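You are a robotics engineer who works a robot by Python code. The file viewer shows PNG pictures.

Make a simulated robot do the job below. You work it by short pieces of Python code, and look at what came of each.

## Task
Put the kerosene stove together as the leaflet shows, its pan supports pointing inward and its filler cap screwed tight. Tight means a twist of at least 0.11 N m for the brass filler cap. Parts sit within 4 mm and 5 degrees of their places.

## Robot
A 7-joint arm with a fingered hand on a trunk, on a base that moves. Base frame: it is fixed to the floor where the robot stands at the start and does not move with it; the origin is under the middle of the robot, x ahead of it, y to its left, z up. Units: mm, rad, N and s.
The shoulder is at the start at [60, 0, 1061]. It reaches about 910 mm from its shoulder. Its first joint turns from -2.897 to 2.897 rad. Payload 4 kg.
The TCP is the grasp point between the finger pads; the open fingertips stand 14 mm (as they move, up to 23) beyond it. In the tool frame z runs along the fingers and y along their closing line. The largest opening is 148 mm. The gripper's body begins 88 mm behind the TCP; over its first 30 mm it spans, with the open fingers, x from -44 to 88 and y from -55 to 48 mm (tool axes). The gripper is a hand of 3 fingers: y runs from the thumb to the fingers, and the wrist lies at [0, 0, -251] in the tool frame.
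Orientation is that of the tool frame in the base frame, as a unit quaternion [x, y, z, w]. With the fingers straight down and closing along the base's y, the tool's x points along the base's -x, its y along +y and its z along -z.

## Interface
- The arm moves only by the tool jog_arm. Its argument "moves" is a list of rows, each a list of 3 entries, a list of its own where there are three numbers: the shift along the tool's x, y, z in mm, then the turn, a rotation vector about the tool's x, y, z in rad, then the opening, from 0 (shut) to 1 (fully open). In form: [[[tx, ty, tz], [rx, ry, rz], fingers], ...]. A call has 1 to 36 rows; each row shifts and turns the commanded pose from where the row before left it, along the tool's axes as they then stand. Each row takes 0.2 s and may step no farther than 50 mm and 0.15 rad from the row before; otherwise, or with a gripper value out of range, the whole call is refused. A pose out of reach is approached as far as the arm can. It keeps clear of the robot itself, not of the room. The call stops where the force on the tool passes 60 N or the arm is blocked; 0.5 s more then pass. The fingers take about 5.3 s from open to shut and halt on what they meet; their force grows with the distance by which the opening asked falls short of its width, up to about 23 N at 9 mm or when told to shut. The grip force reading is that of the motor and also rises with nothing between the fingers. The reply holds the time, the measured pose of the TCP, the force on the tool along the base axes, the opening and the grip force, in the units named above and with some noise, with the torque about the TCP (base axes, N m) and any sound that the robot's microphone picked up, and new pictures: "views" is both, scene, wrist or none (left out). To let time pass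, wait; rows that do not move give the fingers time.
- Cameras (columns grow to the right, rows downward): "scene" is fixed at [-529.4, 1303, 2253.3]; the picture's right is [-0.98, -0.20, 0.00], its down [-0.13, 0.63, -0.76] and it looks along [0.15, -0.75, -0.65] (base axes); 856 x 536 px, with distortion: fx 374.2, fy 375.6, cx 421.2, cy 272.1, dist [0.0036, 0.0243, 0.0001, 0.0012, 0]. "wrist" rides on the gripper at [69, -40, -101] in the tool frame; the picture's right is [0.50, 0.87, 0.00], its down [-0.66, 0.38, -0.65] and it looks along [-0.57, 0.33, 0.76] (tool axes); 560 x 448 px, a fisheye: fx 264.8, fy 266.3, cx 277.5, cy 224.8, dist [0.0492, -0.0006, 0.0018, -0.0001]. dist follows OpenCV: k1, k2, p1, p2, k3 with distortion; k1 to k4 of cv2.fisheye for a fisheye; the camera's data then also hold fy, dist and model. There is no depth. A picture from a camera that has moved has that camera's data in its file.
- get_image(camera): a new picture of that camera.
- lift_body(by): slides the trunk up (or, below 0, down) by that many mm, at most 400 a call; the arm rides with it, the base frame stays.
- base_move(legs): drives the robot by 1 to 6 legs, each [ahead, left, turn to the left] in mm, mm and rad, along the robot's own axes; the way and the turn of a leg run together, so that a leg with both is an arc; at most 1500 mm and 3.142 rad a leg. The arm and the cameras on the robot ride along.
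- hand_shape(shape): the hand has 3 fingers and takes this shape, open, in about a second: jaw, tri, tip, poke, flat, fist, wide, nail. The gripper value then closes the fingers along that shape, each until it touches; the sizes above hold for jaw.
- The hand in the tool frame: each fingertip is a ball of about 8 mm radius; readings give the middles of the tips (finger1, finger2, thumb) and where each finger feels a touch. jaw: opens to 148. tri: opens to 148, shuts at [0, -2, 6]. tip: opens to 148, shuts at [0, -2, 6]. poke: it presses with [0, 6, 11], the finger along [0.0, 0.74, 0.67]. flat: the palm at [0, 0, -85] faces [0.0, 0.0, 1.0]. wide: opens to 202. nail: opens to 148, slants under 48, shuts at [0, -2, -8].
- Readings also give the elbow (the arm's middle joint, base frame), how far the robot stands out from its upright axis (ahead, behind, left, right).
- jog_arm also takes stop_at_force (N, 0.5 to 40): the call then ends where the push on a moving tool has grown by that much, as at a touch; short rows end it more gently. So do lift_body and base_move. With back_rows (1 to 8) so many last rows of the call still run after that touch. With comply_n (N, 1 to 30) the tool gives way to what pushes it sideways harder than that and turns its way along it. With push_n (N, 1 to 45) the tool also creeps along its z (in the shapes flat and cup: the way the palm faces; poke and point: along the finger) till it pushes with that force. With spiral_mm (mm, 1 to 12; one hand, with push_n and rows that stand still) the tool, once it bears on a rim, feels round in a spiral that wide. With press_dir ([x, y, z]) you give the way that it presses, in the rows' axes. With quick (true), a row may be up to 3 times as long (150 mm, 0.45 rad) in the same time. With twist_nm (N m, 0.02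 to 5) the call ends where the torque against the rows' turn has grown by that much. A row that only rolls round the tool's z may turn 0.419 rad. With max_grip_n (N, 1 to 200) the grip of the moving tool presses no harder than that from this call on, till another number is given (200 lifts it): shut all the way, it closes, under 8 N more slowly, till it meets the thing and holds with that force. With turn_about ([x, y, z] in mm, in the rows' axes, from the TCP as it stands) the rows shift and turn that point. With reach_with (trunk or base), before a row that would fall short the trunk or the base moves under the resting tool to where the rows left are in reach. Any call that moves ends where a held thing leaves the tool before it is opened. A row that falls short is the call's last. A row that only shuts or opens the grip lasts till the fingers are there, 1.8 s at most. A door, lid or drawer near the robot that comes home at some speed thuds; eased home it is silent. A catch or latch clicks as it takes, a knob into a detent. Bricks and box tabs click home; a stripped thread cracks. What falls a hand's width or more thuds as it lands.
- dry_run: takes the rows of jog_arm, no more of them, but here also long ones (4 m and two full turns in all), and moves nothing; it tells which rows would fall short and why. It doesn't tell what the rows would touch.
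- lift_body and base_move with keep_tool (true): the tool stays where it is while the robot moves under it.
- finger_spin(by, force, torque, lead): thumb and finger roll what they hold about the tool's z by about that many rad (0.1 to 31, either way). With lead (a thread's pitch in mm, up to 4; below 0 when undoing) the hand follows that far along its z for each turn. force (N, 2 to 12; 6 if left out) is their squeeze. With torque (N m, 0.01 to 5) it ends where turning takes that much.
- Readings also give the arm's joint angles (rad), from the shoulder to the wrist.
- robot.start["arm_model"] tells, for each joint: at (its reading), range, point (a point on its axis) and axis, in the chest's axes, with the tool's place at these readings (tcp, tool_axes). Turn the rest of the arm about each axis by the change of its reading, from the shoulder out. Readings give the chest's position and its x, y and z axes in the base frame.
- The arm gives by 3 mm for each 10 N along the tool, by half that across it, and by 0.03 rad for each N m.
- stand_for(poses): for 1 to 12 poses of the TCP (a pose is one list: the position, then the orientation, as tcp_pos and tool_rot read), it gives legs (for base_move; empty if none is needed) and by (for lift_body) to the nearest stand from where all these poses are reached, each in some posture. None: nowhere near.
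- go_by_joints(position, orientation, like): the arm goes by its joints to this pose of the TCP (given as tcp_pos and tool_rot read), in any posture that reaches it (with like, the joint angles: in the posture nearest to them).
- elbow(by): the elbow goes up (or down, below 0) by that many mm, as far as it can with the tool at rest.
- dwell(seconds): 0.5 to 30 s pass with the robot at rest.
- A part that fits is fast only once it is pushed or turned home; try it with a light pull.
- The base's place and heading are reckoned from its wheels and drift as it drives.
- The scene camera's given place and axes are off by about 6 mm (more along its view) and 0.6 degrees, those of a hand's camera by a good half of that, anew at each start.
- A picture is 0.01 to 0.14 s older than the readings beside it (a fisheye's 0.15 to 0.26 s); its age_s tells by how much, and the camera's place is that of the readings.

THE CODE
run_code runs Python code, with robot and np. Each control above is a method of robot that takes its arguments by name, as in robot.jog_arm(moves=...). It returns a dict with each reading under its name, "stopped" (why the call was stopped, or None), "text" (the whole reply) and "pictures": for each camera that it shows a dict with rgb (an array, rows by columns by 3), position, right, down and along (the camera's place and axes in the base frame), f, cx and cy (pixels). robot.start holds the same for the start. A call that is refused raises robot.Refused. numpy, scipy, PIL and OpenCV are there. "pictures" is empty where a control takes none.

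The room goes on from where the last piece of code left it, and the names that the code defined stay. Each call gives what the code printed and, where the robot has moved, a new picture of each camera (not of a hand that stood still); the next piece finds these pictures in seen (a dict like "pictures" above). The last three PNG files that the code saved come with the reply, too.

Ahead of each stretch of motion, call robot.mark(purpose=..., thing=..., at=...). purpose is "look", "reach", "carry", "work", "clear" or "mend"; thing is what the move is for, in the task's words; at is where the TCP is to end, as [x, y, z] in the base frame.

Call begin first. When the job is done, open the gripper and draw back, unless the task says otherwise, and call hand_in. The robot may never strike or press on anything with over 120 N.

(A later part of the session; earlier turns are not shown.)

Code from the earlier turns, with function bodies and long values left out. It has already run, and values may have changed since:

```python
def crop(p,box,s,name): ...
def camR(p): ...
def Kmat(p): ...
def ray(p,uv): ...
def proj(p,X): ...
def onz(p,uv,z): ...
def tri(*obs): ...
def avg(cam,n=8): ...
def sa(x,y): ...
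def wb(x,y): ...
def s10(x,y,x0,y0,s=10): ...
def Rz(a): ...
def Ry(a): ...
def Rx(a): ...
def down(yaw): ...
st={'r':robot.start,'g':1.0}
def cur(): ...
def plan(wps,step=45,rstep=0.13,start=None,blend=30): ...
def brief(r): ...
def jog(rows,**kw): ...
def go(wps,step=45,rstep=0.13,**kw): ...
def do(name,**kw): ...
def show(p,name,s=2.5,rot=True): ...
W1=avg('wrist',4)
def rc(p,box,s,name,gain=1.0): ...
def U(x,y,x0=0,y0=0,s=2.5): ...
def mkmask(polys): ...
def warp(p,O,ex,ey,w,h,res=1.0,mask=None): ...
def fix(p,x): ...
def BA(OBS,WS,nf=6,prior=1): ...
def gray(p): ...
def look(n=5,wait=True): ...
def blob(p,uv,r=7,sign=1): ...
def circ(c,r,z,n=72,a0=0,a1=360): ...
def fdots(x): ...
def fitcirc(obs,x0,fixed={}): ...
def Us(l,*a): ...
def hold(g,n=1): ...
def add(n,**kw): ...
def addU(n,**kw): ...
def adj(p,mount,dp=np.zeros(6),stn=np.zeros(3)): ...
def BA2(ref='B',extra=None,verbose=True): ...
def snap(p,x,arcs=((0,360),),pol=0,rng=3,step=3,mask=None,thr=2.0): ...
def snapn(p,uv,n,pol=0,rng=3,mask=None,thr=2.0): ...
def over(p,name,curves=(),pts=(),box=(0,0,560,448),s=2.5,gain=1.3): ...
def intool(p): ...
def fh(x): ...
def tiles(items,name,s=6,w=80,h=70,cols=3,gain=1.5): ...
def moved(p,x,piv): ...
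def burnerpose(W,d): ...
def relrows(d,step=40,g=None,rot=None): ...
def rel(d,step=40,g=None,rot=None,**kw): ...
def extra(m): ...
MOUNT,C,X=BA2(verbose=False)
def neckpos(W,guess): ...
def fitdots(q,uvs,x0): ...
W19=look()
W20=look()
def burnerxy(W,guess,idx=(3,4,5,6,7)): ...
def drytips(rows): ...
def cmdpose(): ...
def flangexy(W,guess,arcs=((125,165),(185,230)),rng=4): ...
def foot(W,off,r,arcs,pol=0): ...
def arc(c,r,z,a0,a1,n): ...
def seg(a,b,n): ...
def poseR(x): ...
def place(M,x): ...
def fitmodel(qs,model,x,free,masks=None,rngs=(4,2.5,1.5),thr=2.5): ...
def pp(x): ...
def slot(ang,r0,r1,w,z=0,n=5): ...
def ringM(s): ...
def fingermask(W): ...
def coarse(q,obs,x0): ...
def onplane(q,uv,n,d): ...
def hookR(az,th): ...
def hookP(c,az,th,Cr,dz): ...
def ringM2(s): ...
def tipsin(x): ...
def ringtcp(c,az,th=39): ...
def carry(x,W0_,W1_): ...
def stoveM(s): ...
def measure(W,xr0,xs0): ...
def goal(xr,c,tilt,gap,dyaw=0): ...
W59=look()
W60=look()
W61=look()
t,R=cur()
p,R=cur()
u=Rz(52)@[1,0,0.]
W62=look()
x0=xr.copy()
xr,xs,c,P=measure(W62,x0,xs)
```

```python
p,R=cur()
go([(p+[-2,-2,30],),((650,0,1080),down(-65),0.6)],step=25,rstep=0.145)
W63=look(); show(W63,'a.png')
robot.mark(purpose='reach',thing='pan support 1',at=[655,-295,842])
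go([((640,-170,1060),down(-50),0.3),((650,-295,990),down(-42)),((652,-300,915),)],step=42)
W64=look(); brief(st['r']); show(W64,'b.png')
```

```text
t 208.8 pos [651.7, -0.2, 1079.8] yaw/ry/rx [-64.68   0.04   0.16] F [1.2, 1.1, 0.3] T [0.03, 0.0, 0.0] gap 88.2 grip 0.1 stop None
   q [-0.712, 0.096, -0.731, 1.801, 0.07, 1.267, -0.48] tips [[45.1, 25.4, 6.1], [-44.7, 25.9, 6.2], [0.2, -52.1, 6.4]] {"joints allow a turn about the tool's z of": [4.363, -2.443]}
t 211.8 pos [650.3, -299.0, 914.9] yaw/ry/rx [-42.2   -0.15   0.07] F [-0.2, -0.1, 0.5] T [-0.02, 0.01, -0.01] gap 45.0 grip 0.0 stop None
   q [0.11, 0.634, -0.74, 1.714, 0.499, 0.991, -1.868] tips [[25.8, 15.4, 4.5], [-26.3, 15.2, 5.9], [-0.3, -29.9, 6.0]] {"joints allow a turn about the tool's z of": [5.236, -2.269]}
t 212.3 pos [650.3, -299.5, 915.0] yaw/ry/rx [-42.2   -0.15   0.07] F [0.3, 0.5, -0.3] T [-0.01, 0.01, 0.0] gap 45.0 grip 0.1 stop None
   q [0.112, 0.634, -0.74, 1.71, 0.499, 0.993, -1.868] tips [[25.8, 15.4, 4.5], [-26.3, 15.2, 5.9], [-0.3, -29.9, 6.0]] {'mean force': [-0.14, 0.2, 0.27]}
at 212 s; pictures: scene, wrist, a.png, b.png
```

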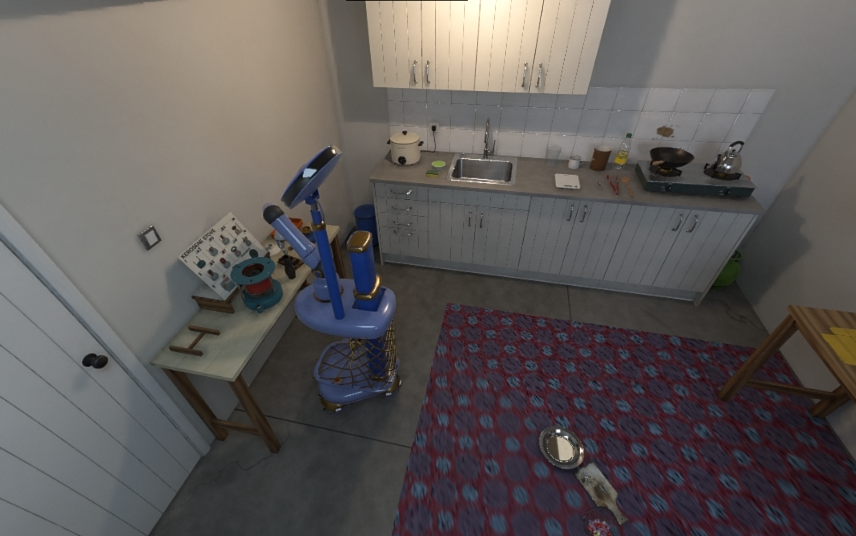

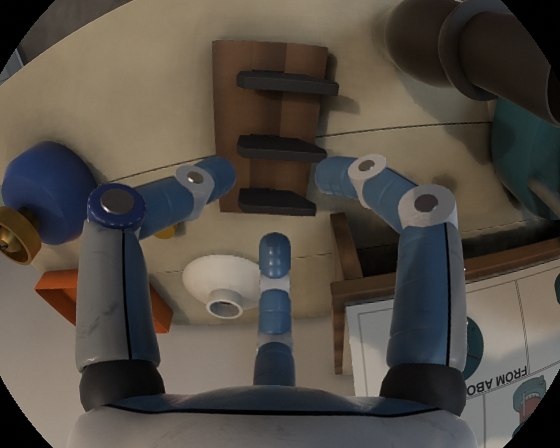

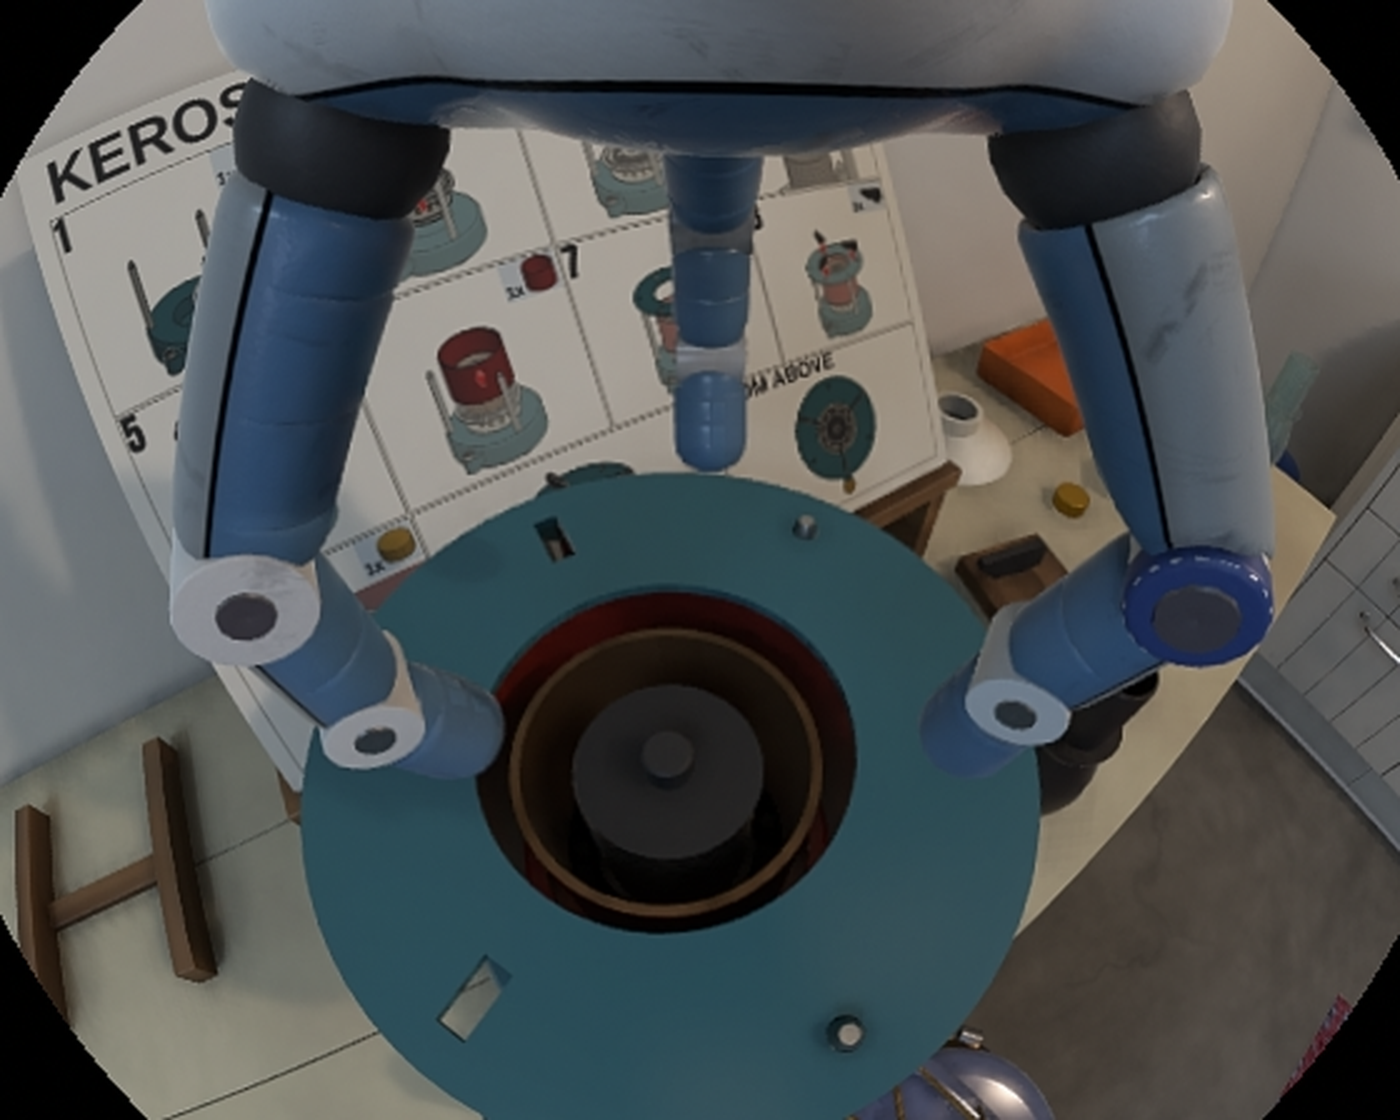

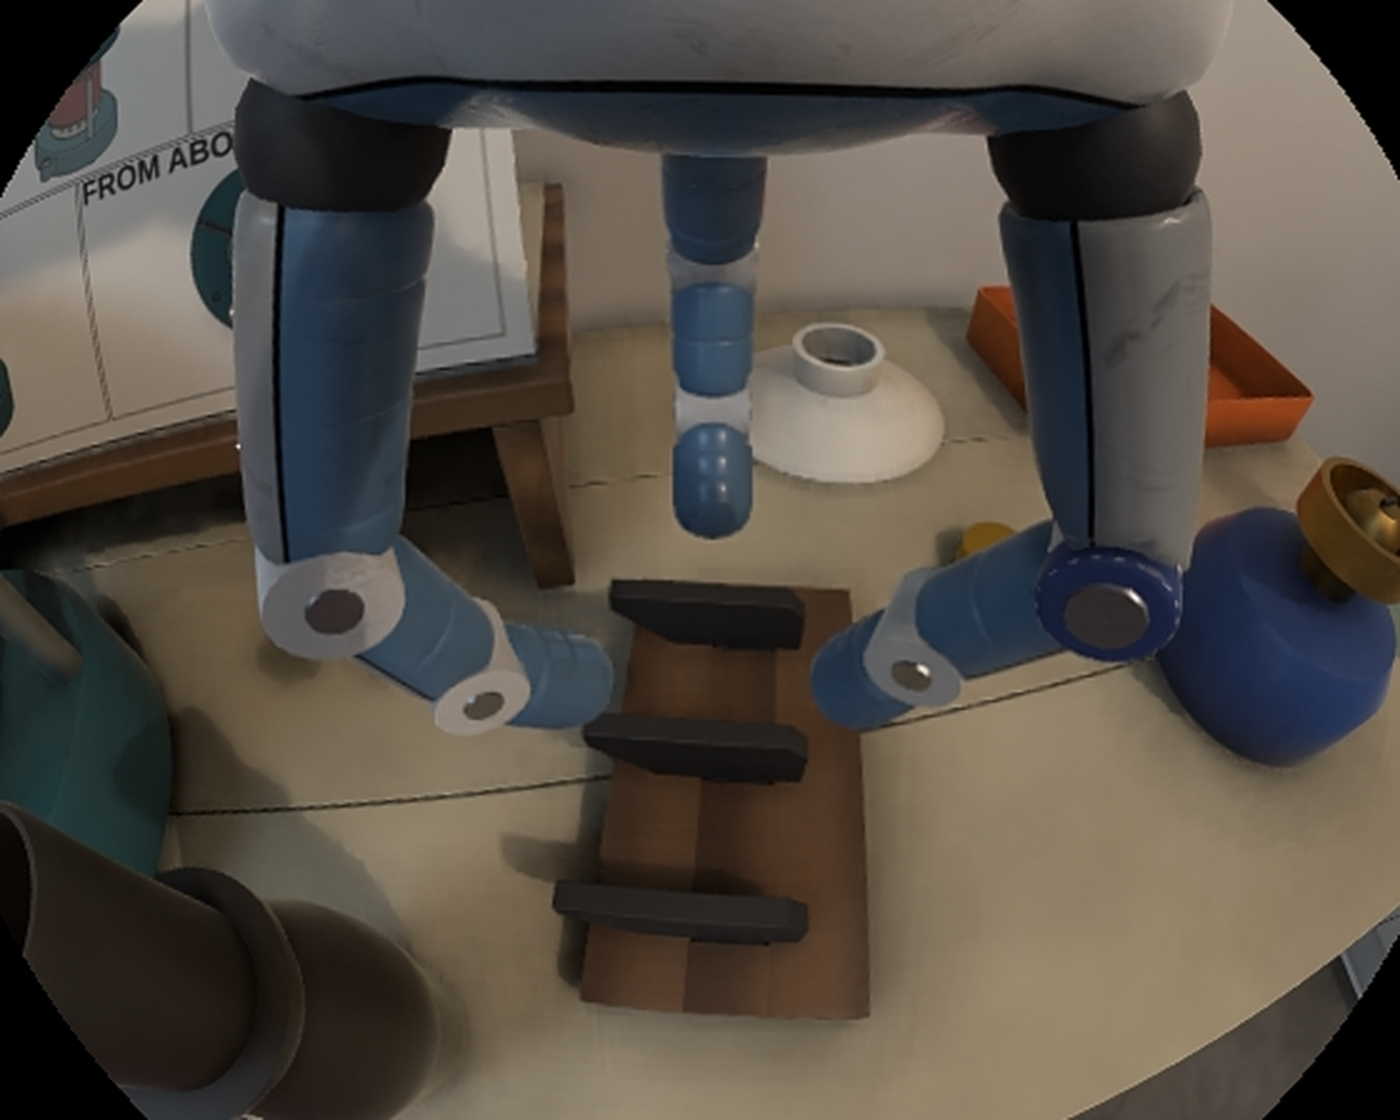

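```python
import inspect
print(st['r']['text'])
show(W64,'a.png')
```

```text
t: 212.3
tcp_pos: [650.3, -299.5, 915.0]
tool_rot: [0.36, 0.933, 0.001, 0.001]
force: [0.3, 0.5, -0.3]
mean force: [-0.14, 0.2, 0.27]
ft_torque: [-0.01, 0.01, 0.0]
finger_gap: 45.0
grip_force: 0.1
shape: jaw
fingertips: [[25.8, 15.4, 4.5], [-26.3, 15.2, 5.9], [-0.3, -29.9, 6.0]]
joint angles: [0.112, 0.634, -0.74, 1.71, 0.499, 0.993, -1.868]
elbow: [486.7, -59.6, 1313.8]
trunk travel left (down, up): [-494.0, 96.0]
robot x, y, heading: [211.4, -13.0, 0.003]
stands out: [509.0, 291.0, 326.0, 347.0]
chest position: [210.0, -12.8, 1059.1]
chest axes: [[1.0, 0.001, -0.0001], [-0.001, 1.0, 0.0], [0.0001, 0.0, 1.0]]
at 212 s; pictures: a.png
```

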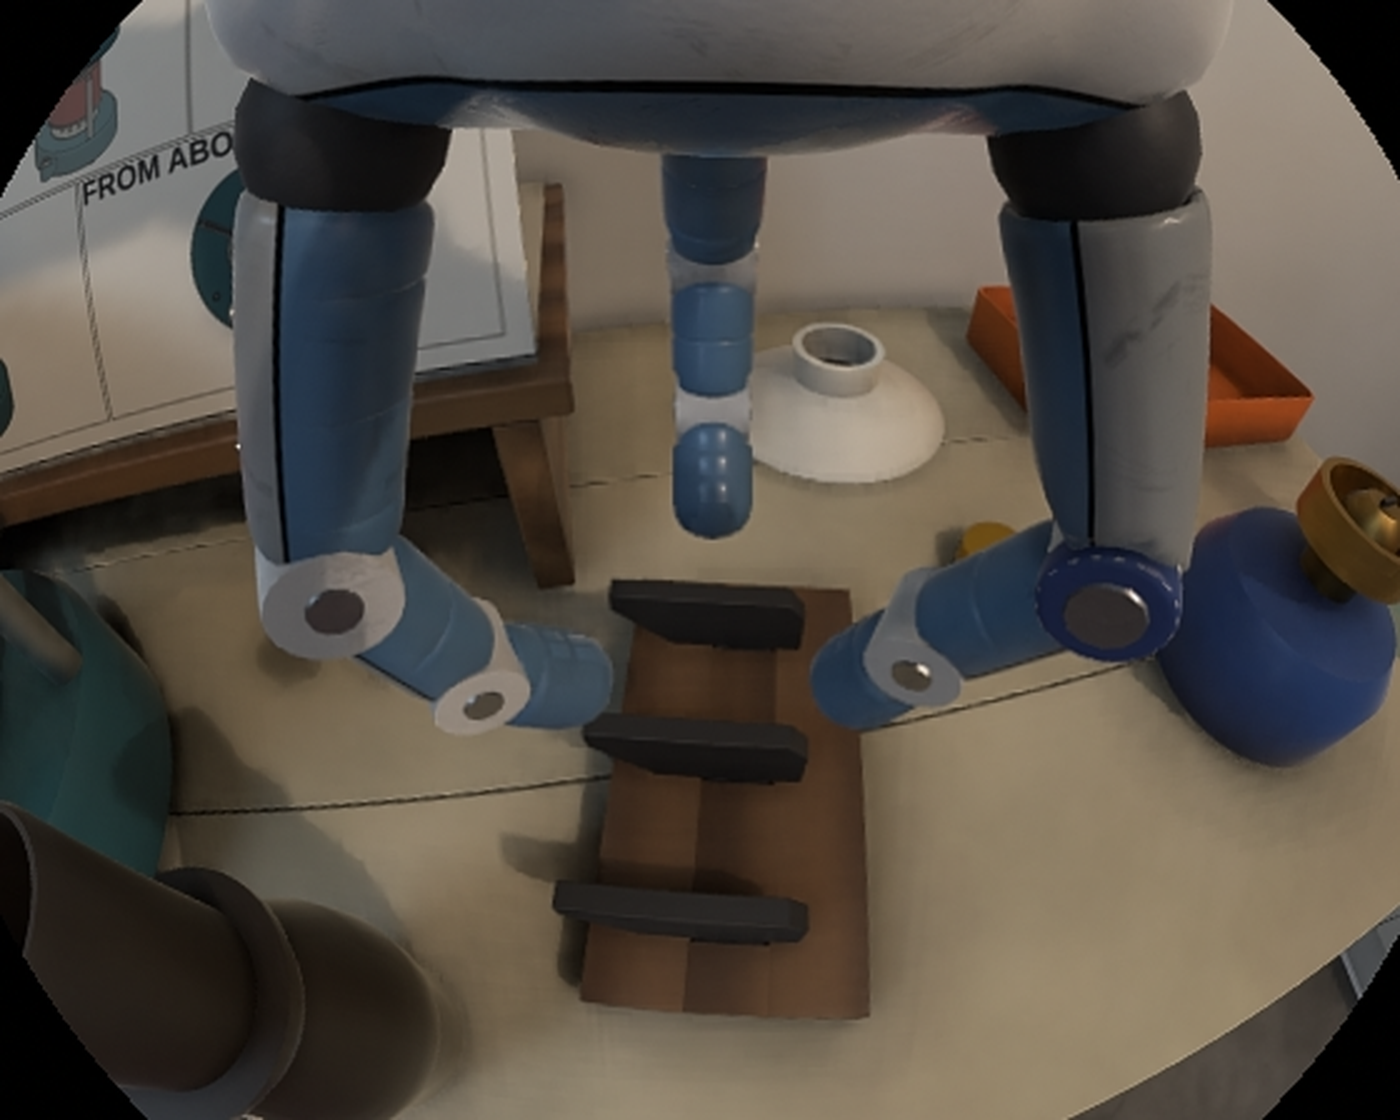

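```python
W65=look(10,wait=False)
rc(W65,(210,215,360,415),6,'a.png',2.2)
for n in ['W19','W20','W1']:
    w=globals()[n]; print(n,w['position'], [ (559-u[0],447-u[1]) for u in proj(fix(w,MOUNT),[[650,-290,835]])])
show(W19,'b.png',2); show(W20,'c.png',2)
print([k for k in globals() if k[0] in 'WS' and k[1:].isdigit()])
```

```text
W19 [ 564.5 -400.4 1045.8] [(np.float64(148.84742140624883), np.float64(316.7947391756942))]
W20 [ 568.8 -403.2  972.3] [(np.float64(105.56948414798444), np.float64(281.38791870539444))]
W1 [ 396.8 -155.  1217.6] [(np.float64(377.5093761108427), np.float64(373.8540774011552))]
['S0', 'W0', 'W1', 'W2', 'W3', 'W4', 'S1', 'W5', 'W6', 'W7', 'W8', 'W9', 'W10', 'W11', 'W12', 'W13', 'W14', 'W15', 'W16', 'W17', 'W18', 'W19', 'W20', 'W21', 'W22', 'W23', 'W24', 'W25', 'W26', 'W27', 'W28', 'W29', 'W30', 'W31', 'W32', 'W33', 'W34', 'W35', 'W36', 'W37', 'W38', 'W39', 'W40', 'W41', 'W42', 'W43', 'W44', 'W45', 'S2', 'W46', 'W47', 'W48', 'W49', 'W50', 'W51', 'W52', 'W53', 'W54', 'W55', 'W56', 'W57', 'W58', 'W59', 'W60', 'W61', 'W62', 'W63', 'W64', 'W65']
at 212 s; pictures: a.png, b.png, c.png
```

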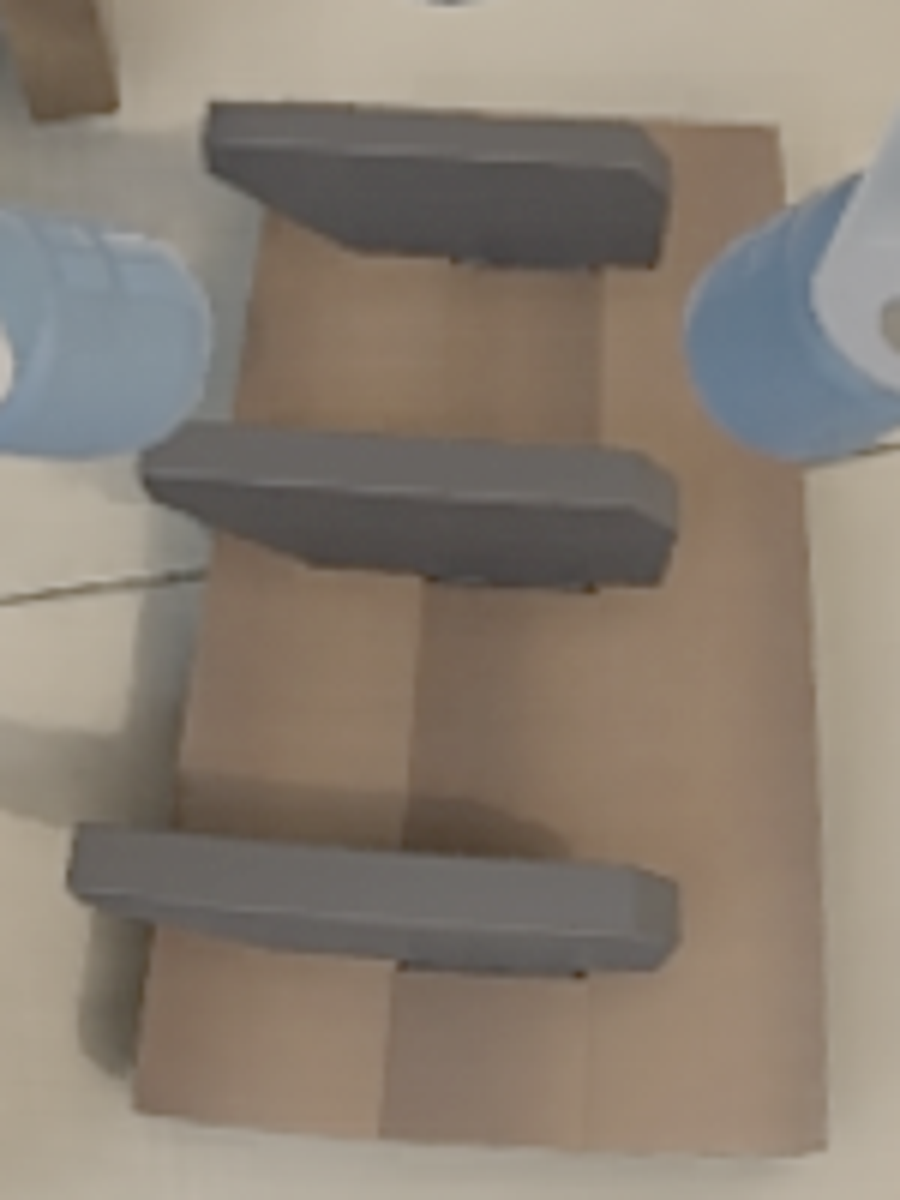

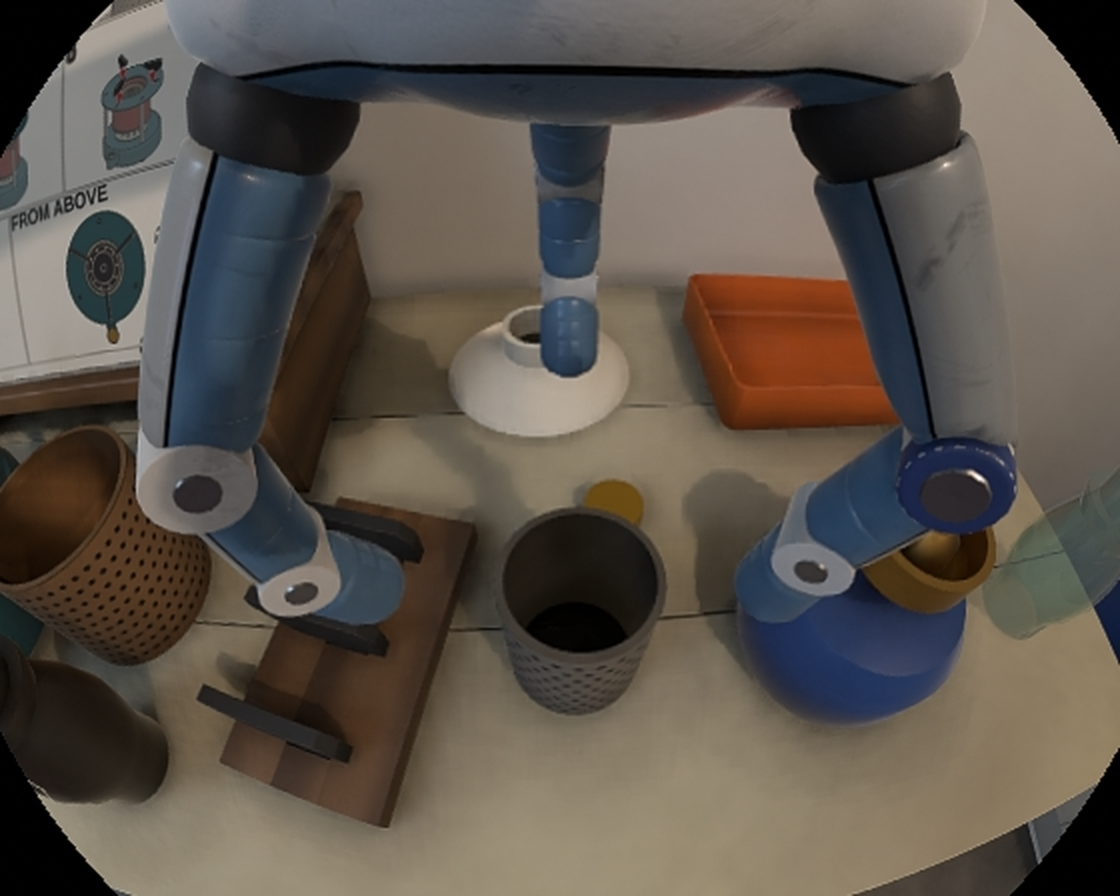

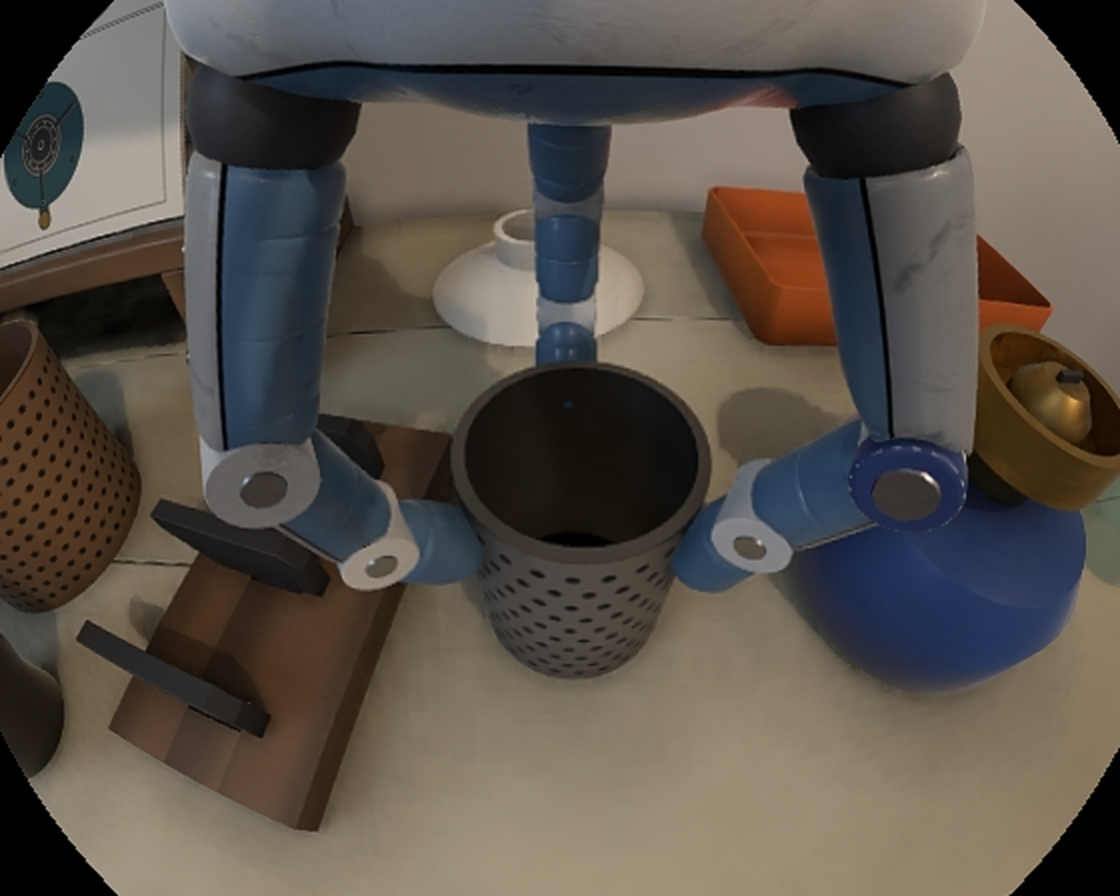

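```python
rc(W20,(25,230,225,430),6,'a.png',2.2); rc(W19,(85,235,255,425),6,'b.png',2.2); rc(W1,(330,320,430,430),10,'c.png',2.0)
```

```text
at 212 s; pictures: a.png, b.png, c.png
```

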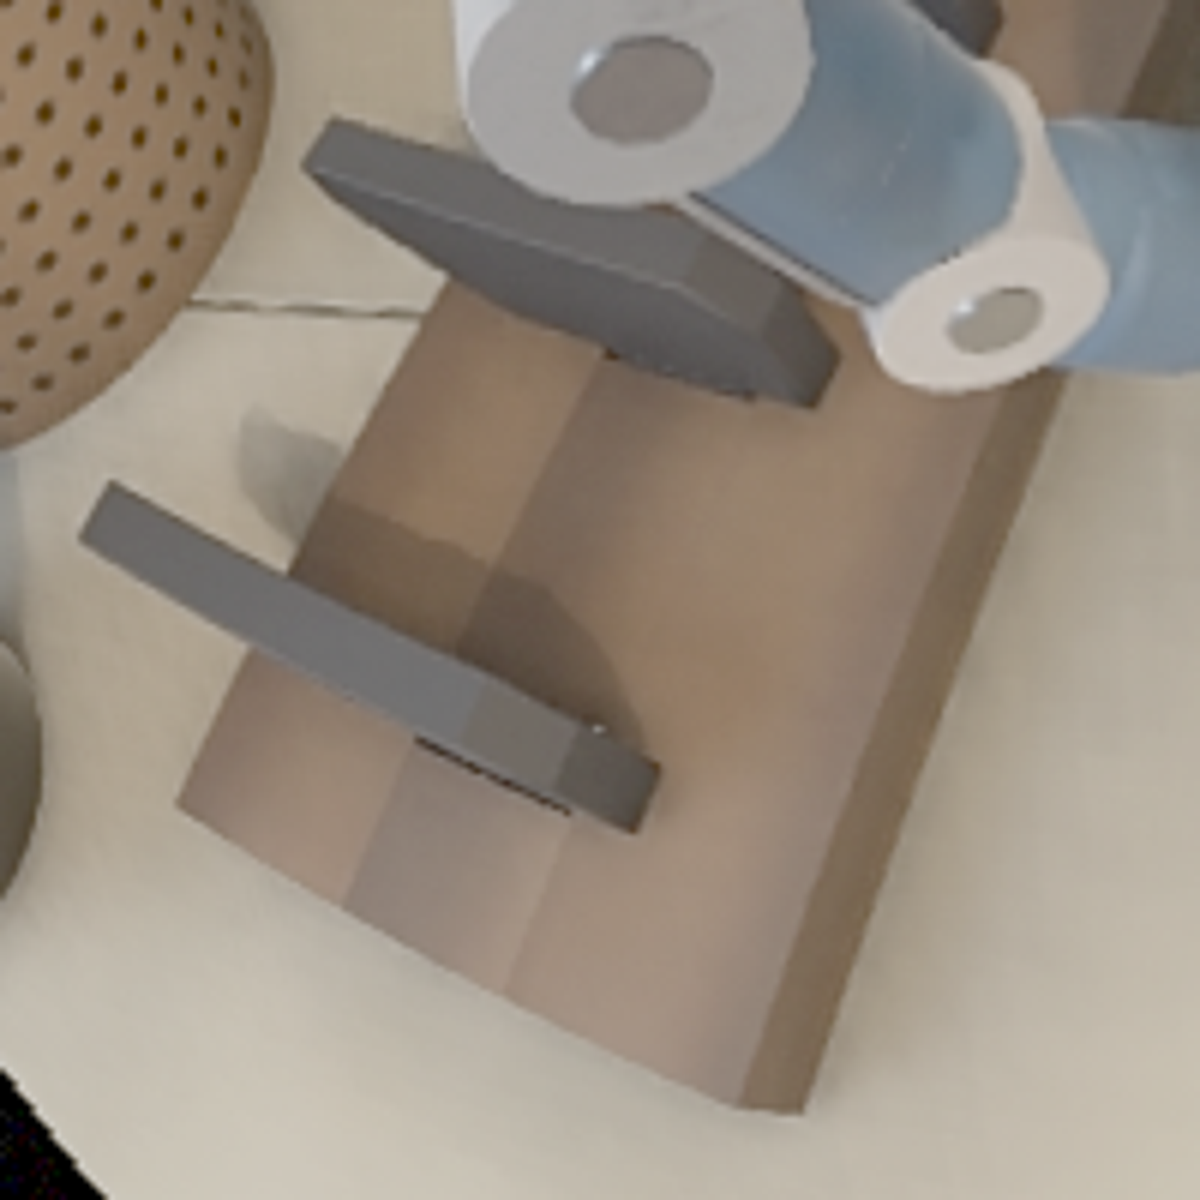

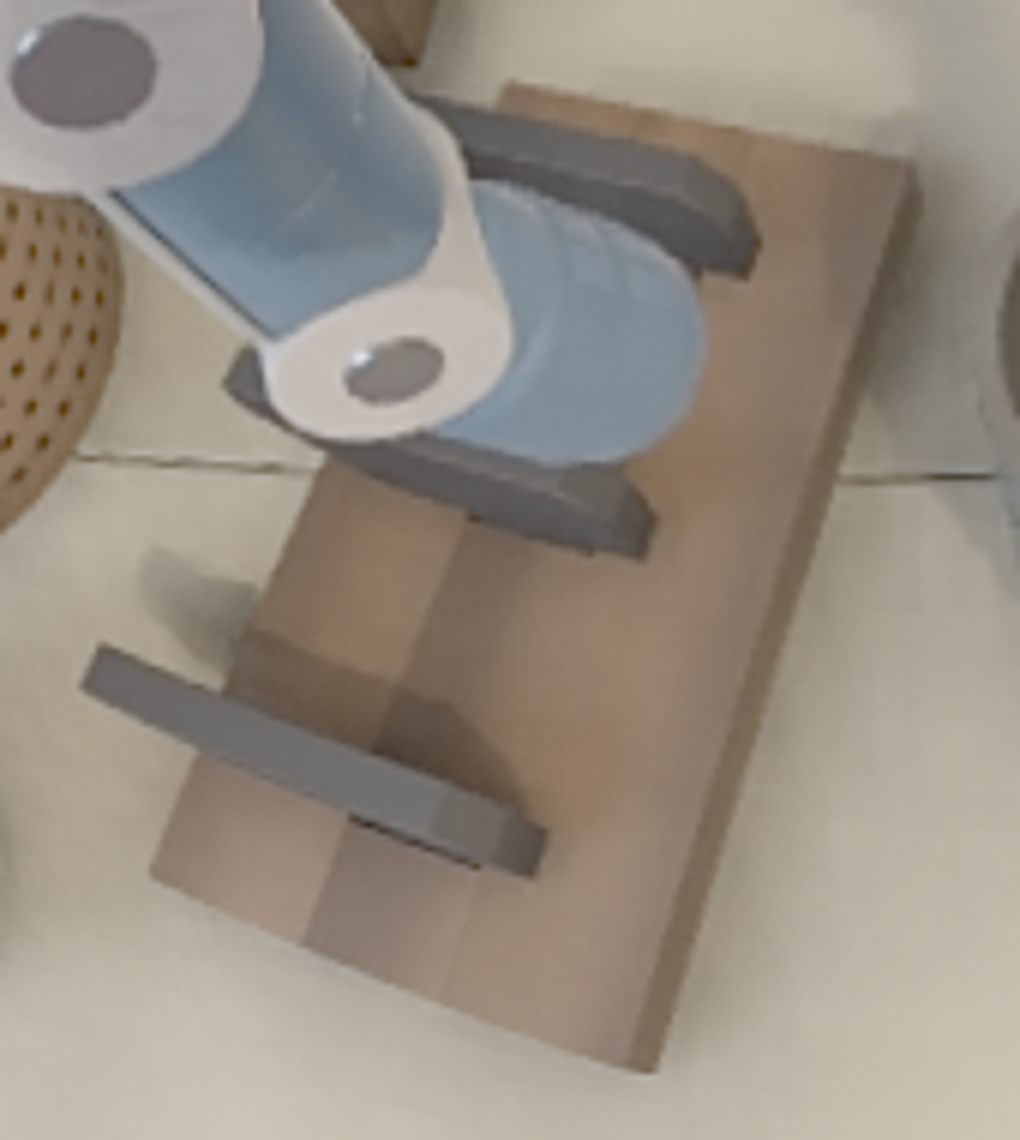

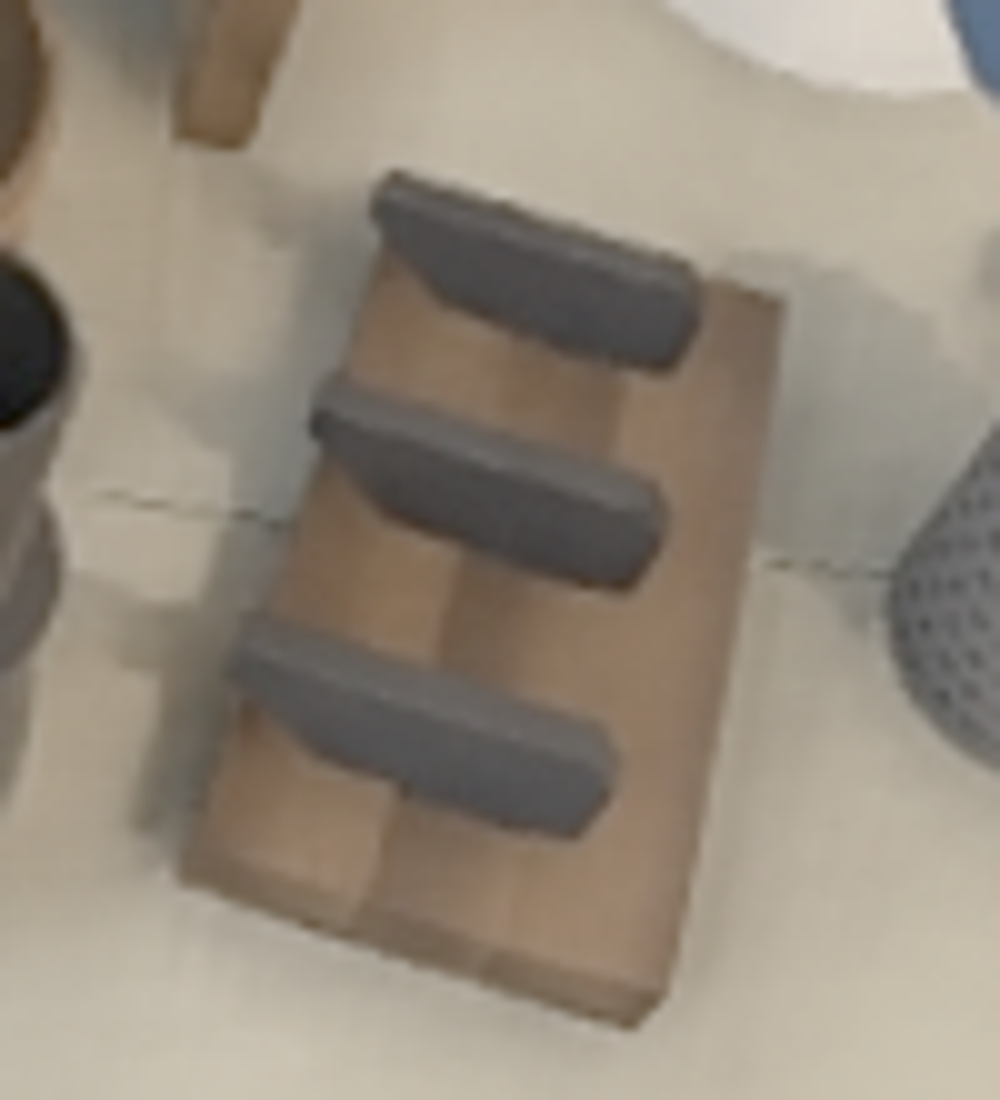

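```python
q65,q20,q19,q1=[fix(w,MOUNT) for w in (W65,W20,W19,W1)]
A=lambda x,y:(q65,np.array(U(x,y,210,215,6))); B=lambda x,y:(q20,np.array(U(x,y,25,230,6))); Cc=lambda x,y:(q19,np.array(U(x,y,85,235,6)))
pts={'tip far':[A(77,823),B(111,481),Cc(102,645)],'tip near':[A(68,885),B(79,537),Cc(80,689)],
'cham top far':[A(639,868),B(484,673),Cc(451,785)],'cham top near':[A(636,934),B(462,738),Cc(434,835)],
'cham low far':[A(680,880),B(577,728),Cc(511,808)],'cham low near':[A(679,943),B(554,794),Cc(497,858)],
'bot near':[A(660,971),B(636,835),Cc(533,879)],
'slot a':[A(397,970),B(414,743),Cc(349,821)],'slot b':[A(586,980),B(570,817),Cc(479,870)],
'rack a':[A(133,1110),B(175,803),Cc(149,875)],'rack b':[A(828,1153),B(739,1108),Cc(629,1068)],
'm tip near':[A(139,468),B(302,164),Cc(222,383)],'m bot near':[A(662,585),B(815,409),Cc(642,559)],'m cham top near':[A(638,503),B(683,283),Cc(566,497)],'m cham low near':[A(674,530),B(761,335),Cc(612,520)],
'm slot a':[A(426,580),B(604,358),Cc(467,518)],'m slot b':[A(596,592),B(755,403),Cc(594,555)],
'f bot near':[A(660,268),Cc(748,278)],'f cham top near':[A(640,168),Cc(683,190)],'rack c':[A(778,127),Cc(910,158)]}
T={}
for k,v in pts.items():
    T[k],e=tri(*v); print(k,T[k],e)
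u=T['rack a']-T['rack b']; print(np.degrees(np.arctan2(u[1],u[0])))
u=T['tip near']-T['cham top near']; print(np.degrees(np.arctan2(u[1],u[0])))
```

```text
tip far [ 622.2 -253.2  845.6] [array([-0.2, -0.5]), array([ 0.1, -0.5]), array([0. , 0.8])]
tip near [ 615.5 -251.5  846.1] [array([-0.1, -0.7]), array([ 0.2, -0.3]), array([-0.2,  0.8])]
cham top far [ 606.2 -309.6  845.9] [array([-0.4, -0. ]), array([-0.7, -1. ]), array([0.7, 0.8])]
cham top near [ 599.9 -307.6  844.9] [array([-0.2,  0.3]), array([-0.2, -1.7]), array([0.4, 1. ])]
cham low far [ 604.8 -314.9  837.4] [array([-0.3, -0.8]), array([-0.7,  0.4]), array([0.5, 0.4])]
cham low near [ 598.3 -313.   836.6] [array([-0.3, -0.6]), array([-0.6, -0.1]), array([0.5, 0.6])]
bot near [ 597.7 -312.7  820.8] [array([-0.1, -0.4]), array([ 0. , -0.3]), array([-0. ,  0.5])]
slot a [ 604.8 -283.3  820.5] [array([-0.2, -0.4]), array([-0. , -0.5]), array([0.1, 0.7])]
slot b [ 598.9 -304.3  820. ] [array([-0.1, -0.4]), array([ 0.1, -0.5]), array([-0. ,  0.7])]
rack a [ 593.9 -250.9  820.7] [array([-0.1, -0.6]), array([-0. , -0.5]), array([0. , 0.8])]
rack b [ 572.2 -326.1  818.7] [array([-0.2, -0. ]), array([-0.7, -0.6]), array([0.6, 0.5])]
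m tip near [ 662.9 -264.9  845.7] [array([ 0. , -0.3]), array([0.1, 0. ]), array([-0.1,  0.2])]
m bot near [ 645.1 -326.3  820.8] [array([-0., -0.]), array([ 0. , -0.2]), array([0. , 0.2])]
m cham top near [ 647.  -321.3  844.3] [array([-0.6, -0.3]), array([-0.7, -1.2]), array([0.9, 1.2])]
m cham low near [ 646.1 -326.2  836.1] [array([-0.2, -0.2]), array([ 0. , -0.4]), array([0.1, 0.5])]
m slot a [ 652.4 -296.9  819.9] [array([-0.1, -0.7]), array([0. , 0.2]), array([-0. ,  0.5])]
m slot b [ 646.5 -318.   819.4] [array([-0.1, -0.2]), array([-0.1, -0.3]), array([0.1, 0.4])]
f bot near [ 692.3 -340.2  820.2] [array([0. , 0.1]), array([-0. , -0.1])]
f cham top near [ 694.5 -335.1  843.8] [array([0.1, 0.5]), array([-0.1, -0.5])]
rack c [ 714.1 -366.7  819.1] [array([0.1, 0.3]), array([-0. , -0.3])]
73.90377315710008
74.46008763036639
at 212 s; pictures: none, as the robot has not moved
```

```python
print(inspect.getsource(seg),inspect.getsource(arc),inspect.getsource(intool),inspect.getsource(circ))
# shape: L,H,t,cw,ch,ub,tiph ; origin at the blunt end bottom, mid-plane ; +y side is the visible one when side=+1
def supM(s,side=1):
    L,H,t,cw,ch,ub,th=s; n=side*t/2; f=-n
    E=[([cw,n,H],[L,n,H],14),([cw,f,H],[L,f,H],14),([L,n,H],[L,f,H],4),([0,n,H-ch],[0,f,H-ch],4),([0,f,H-ch],[cw,f,H],3),([0,n,H-ch],[cw,n,H],3),
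       ([0,n,0],[0,n,H-ch],4),([0,n,0],[7,n,0],3),([32,n,0],[ub,n,0],4),([ub,n,0],[L,n,H-th],8)]
    return np.vstack([seg(np.array(a,float),np.array(b,float),k) for a,b,k in E])
def sup3(s):
    M=supM(s[:7]); return np.vstack([M+[d,-k,0,0,0,0] for d,k in ((0,0),(s[9],s[7]),(s[10],s[8]))])
x0=[601.1,-313.7,820.5,0,0,np.radians(74),64,25.3,7,5.6,8.5,43,6,49.3,98.6,0,0]
M65=mkmask([[(480,600),(615,640),(620,700),(600,735),(480,735)]])
x,e,P=fitmodel(q65,sup3,x0,[0,1,5,6,7,8,9,10,11,12,13,14,15,16],M65)
print(x.round(2),np.degrees(x[5]),e); XS=x
over(q65,'a.png',[place(sup3(x[6:]),x)[0]],[],(210,215,360,415),6,2.2)
vz=[circ([590,-188,z],r) if False else place(arc(r,0,0,360,60),np.array([590,-188,z,0,0,0]))[0] for z,r in ((949,21),(850,32))] if False else None
Wt=intool(W65)
d1=np.array([np.cos(np.radians(30)),np.sin(np.radians(30)),0]); n1=np.array([np.sin(np.radians(30)),-np.cos(np.radians(30)),0])
for nm,p in dict(pip=(335,610),pipout=(260,610),dip=(483,705),base=(280,207)).items():
    d=ray(Wt,U(*p))[0]; t=(10-Wt['position']@n1)/(d@n1); X=Wt['position']+t*d; print(nm,X@d1,X[2])
```

```text
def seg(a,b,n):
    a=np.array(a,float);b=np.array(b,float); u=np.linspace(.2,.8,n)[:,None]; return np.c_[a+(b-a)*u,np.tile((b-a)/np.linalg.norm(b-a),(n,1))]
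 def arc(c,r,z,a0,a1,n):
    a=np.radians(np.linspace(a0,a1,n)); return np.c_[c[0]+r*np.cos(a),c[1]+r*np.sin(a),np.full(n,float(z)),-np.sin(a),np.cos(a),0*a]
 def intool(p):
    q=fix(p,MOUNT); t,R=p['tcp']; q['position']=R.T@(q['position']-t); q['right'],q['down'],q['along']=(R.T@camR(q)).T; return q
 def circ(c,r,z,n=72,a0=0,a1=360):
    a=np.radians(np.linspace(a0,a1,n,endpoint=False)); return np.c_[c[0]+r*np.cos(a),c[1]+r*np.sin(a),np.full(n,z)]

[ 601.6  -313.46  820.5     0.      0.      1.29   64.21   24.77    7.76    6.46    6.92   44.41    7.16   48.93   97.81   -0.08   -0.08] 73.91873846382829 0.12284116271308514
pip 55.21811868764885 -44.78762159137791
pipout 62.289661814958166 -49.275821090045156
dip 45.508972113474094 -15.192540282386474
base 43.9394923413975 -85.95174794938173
at 212 s; pictures: a.png
```

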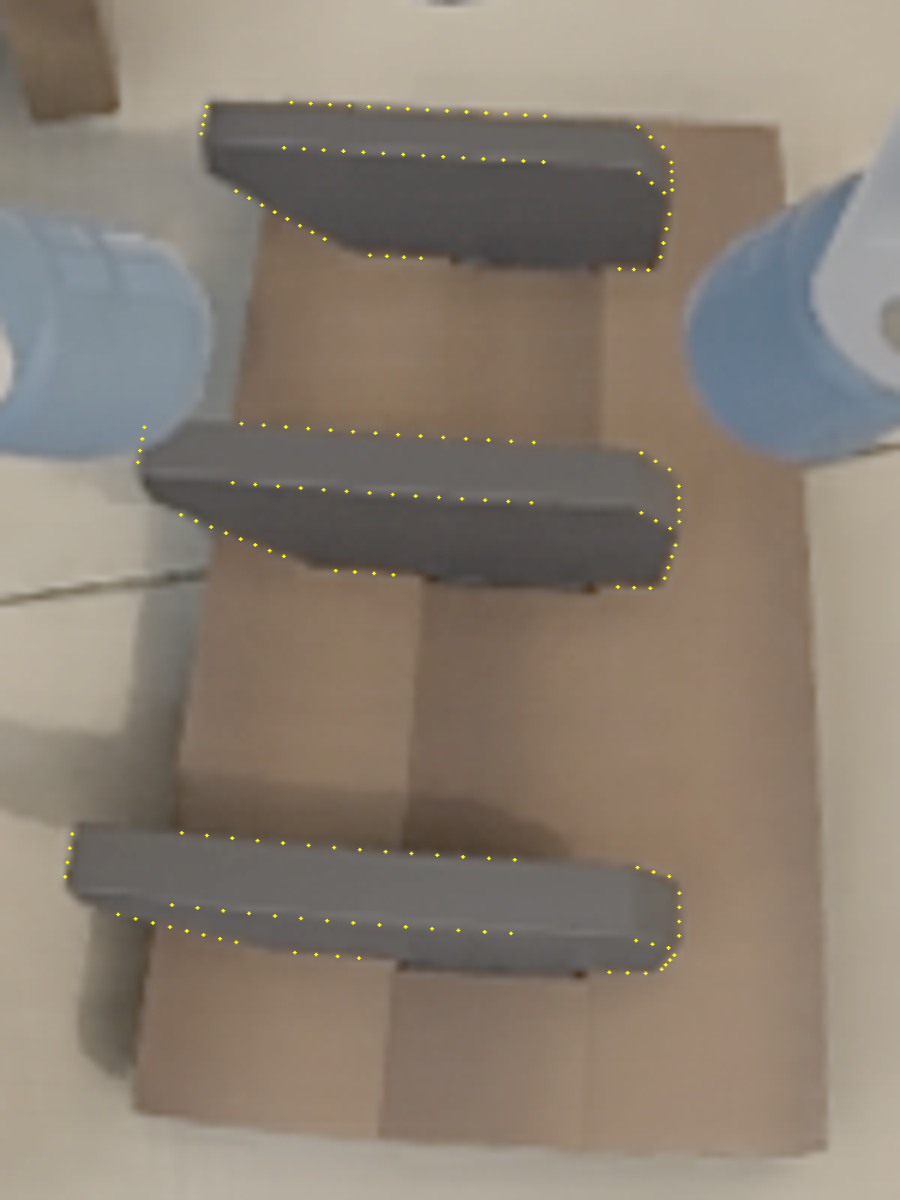

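```python
over(q65,'a.png',[circ((590,-188),21,949),circ((590,-188),32,850),circ((590,-188),32,805)],gain=1.8)
# nearest approach of silhouette rays to the vase axis
def axd(q,pp,c):
    for p in pp:
        d=ray(q,U(*p))[0]; o=q['position']; t=((np.array(c)-o[:2])@d[:2])/(d[:2]@d[:2]); X=o+t*d; print(p,'r',np.hypot(*(X[:2]-c)).round(1),'z',X[2].round(0))
axd(q65,[(20,805),(150,872),(190,868),(230,880),(300,900),(360,915),(410,960)],(590,-188))
rc(W1,(250,300,400,448),7,'b.png',2.0)
```

```text
(20, 805) r 19.4 z 949.0
(150, 872) r 20.0 z 920.0
(190, 868) r 23.8 z 912.0
(230, 880) r 25.3 z 901.0
(300, 900) r 28.0 z 877.0
(360, 915) r 31.0 z 851.0
(410, 960) r 24.8 z 808.0
at 212 s; pictures: a.png, b.png
```

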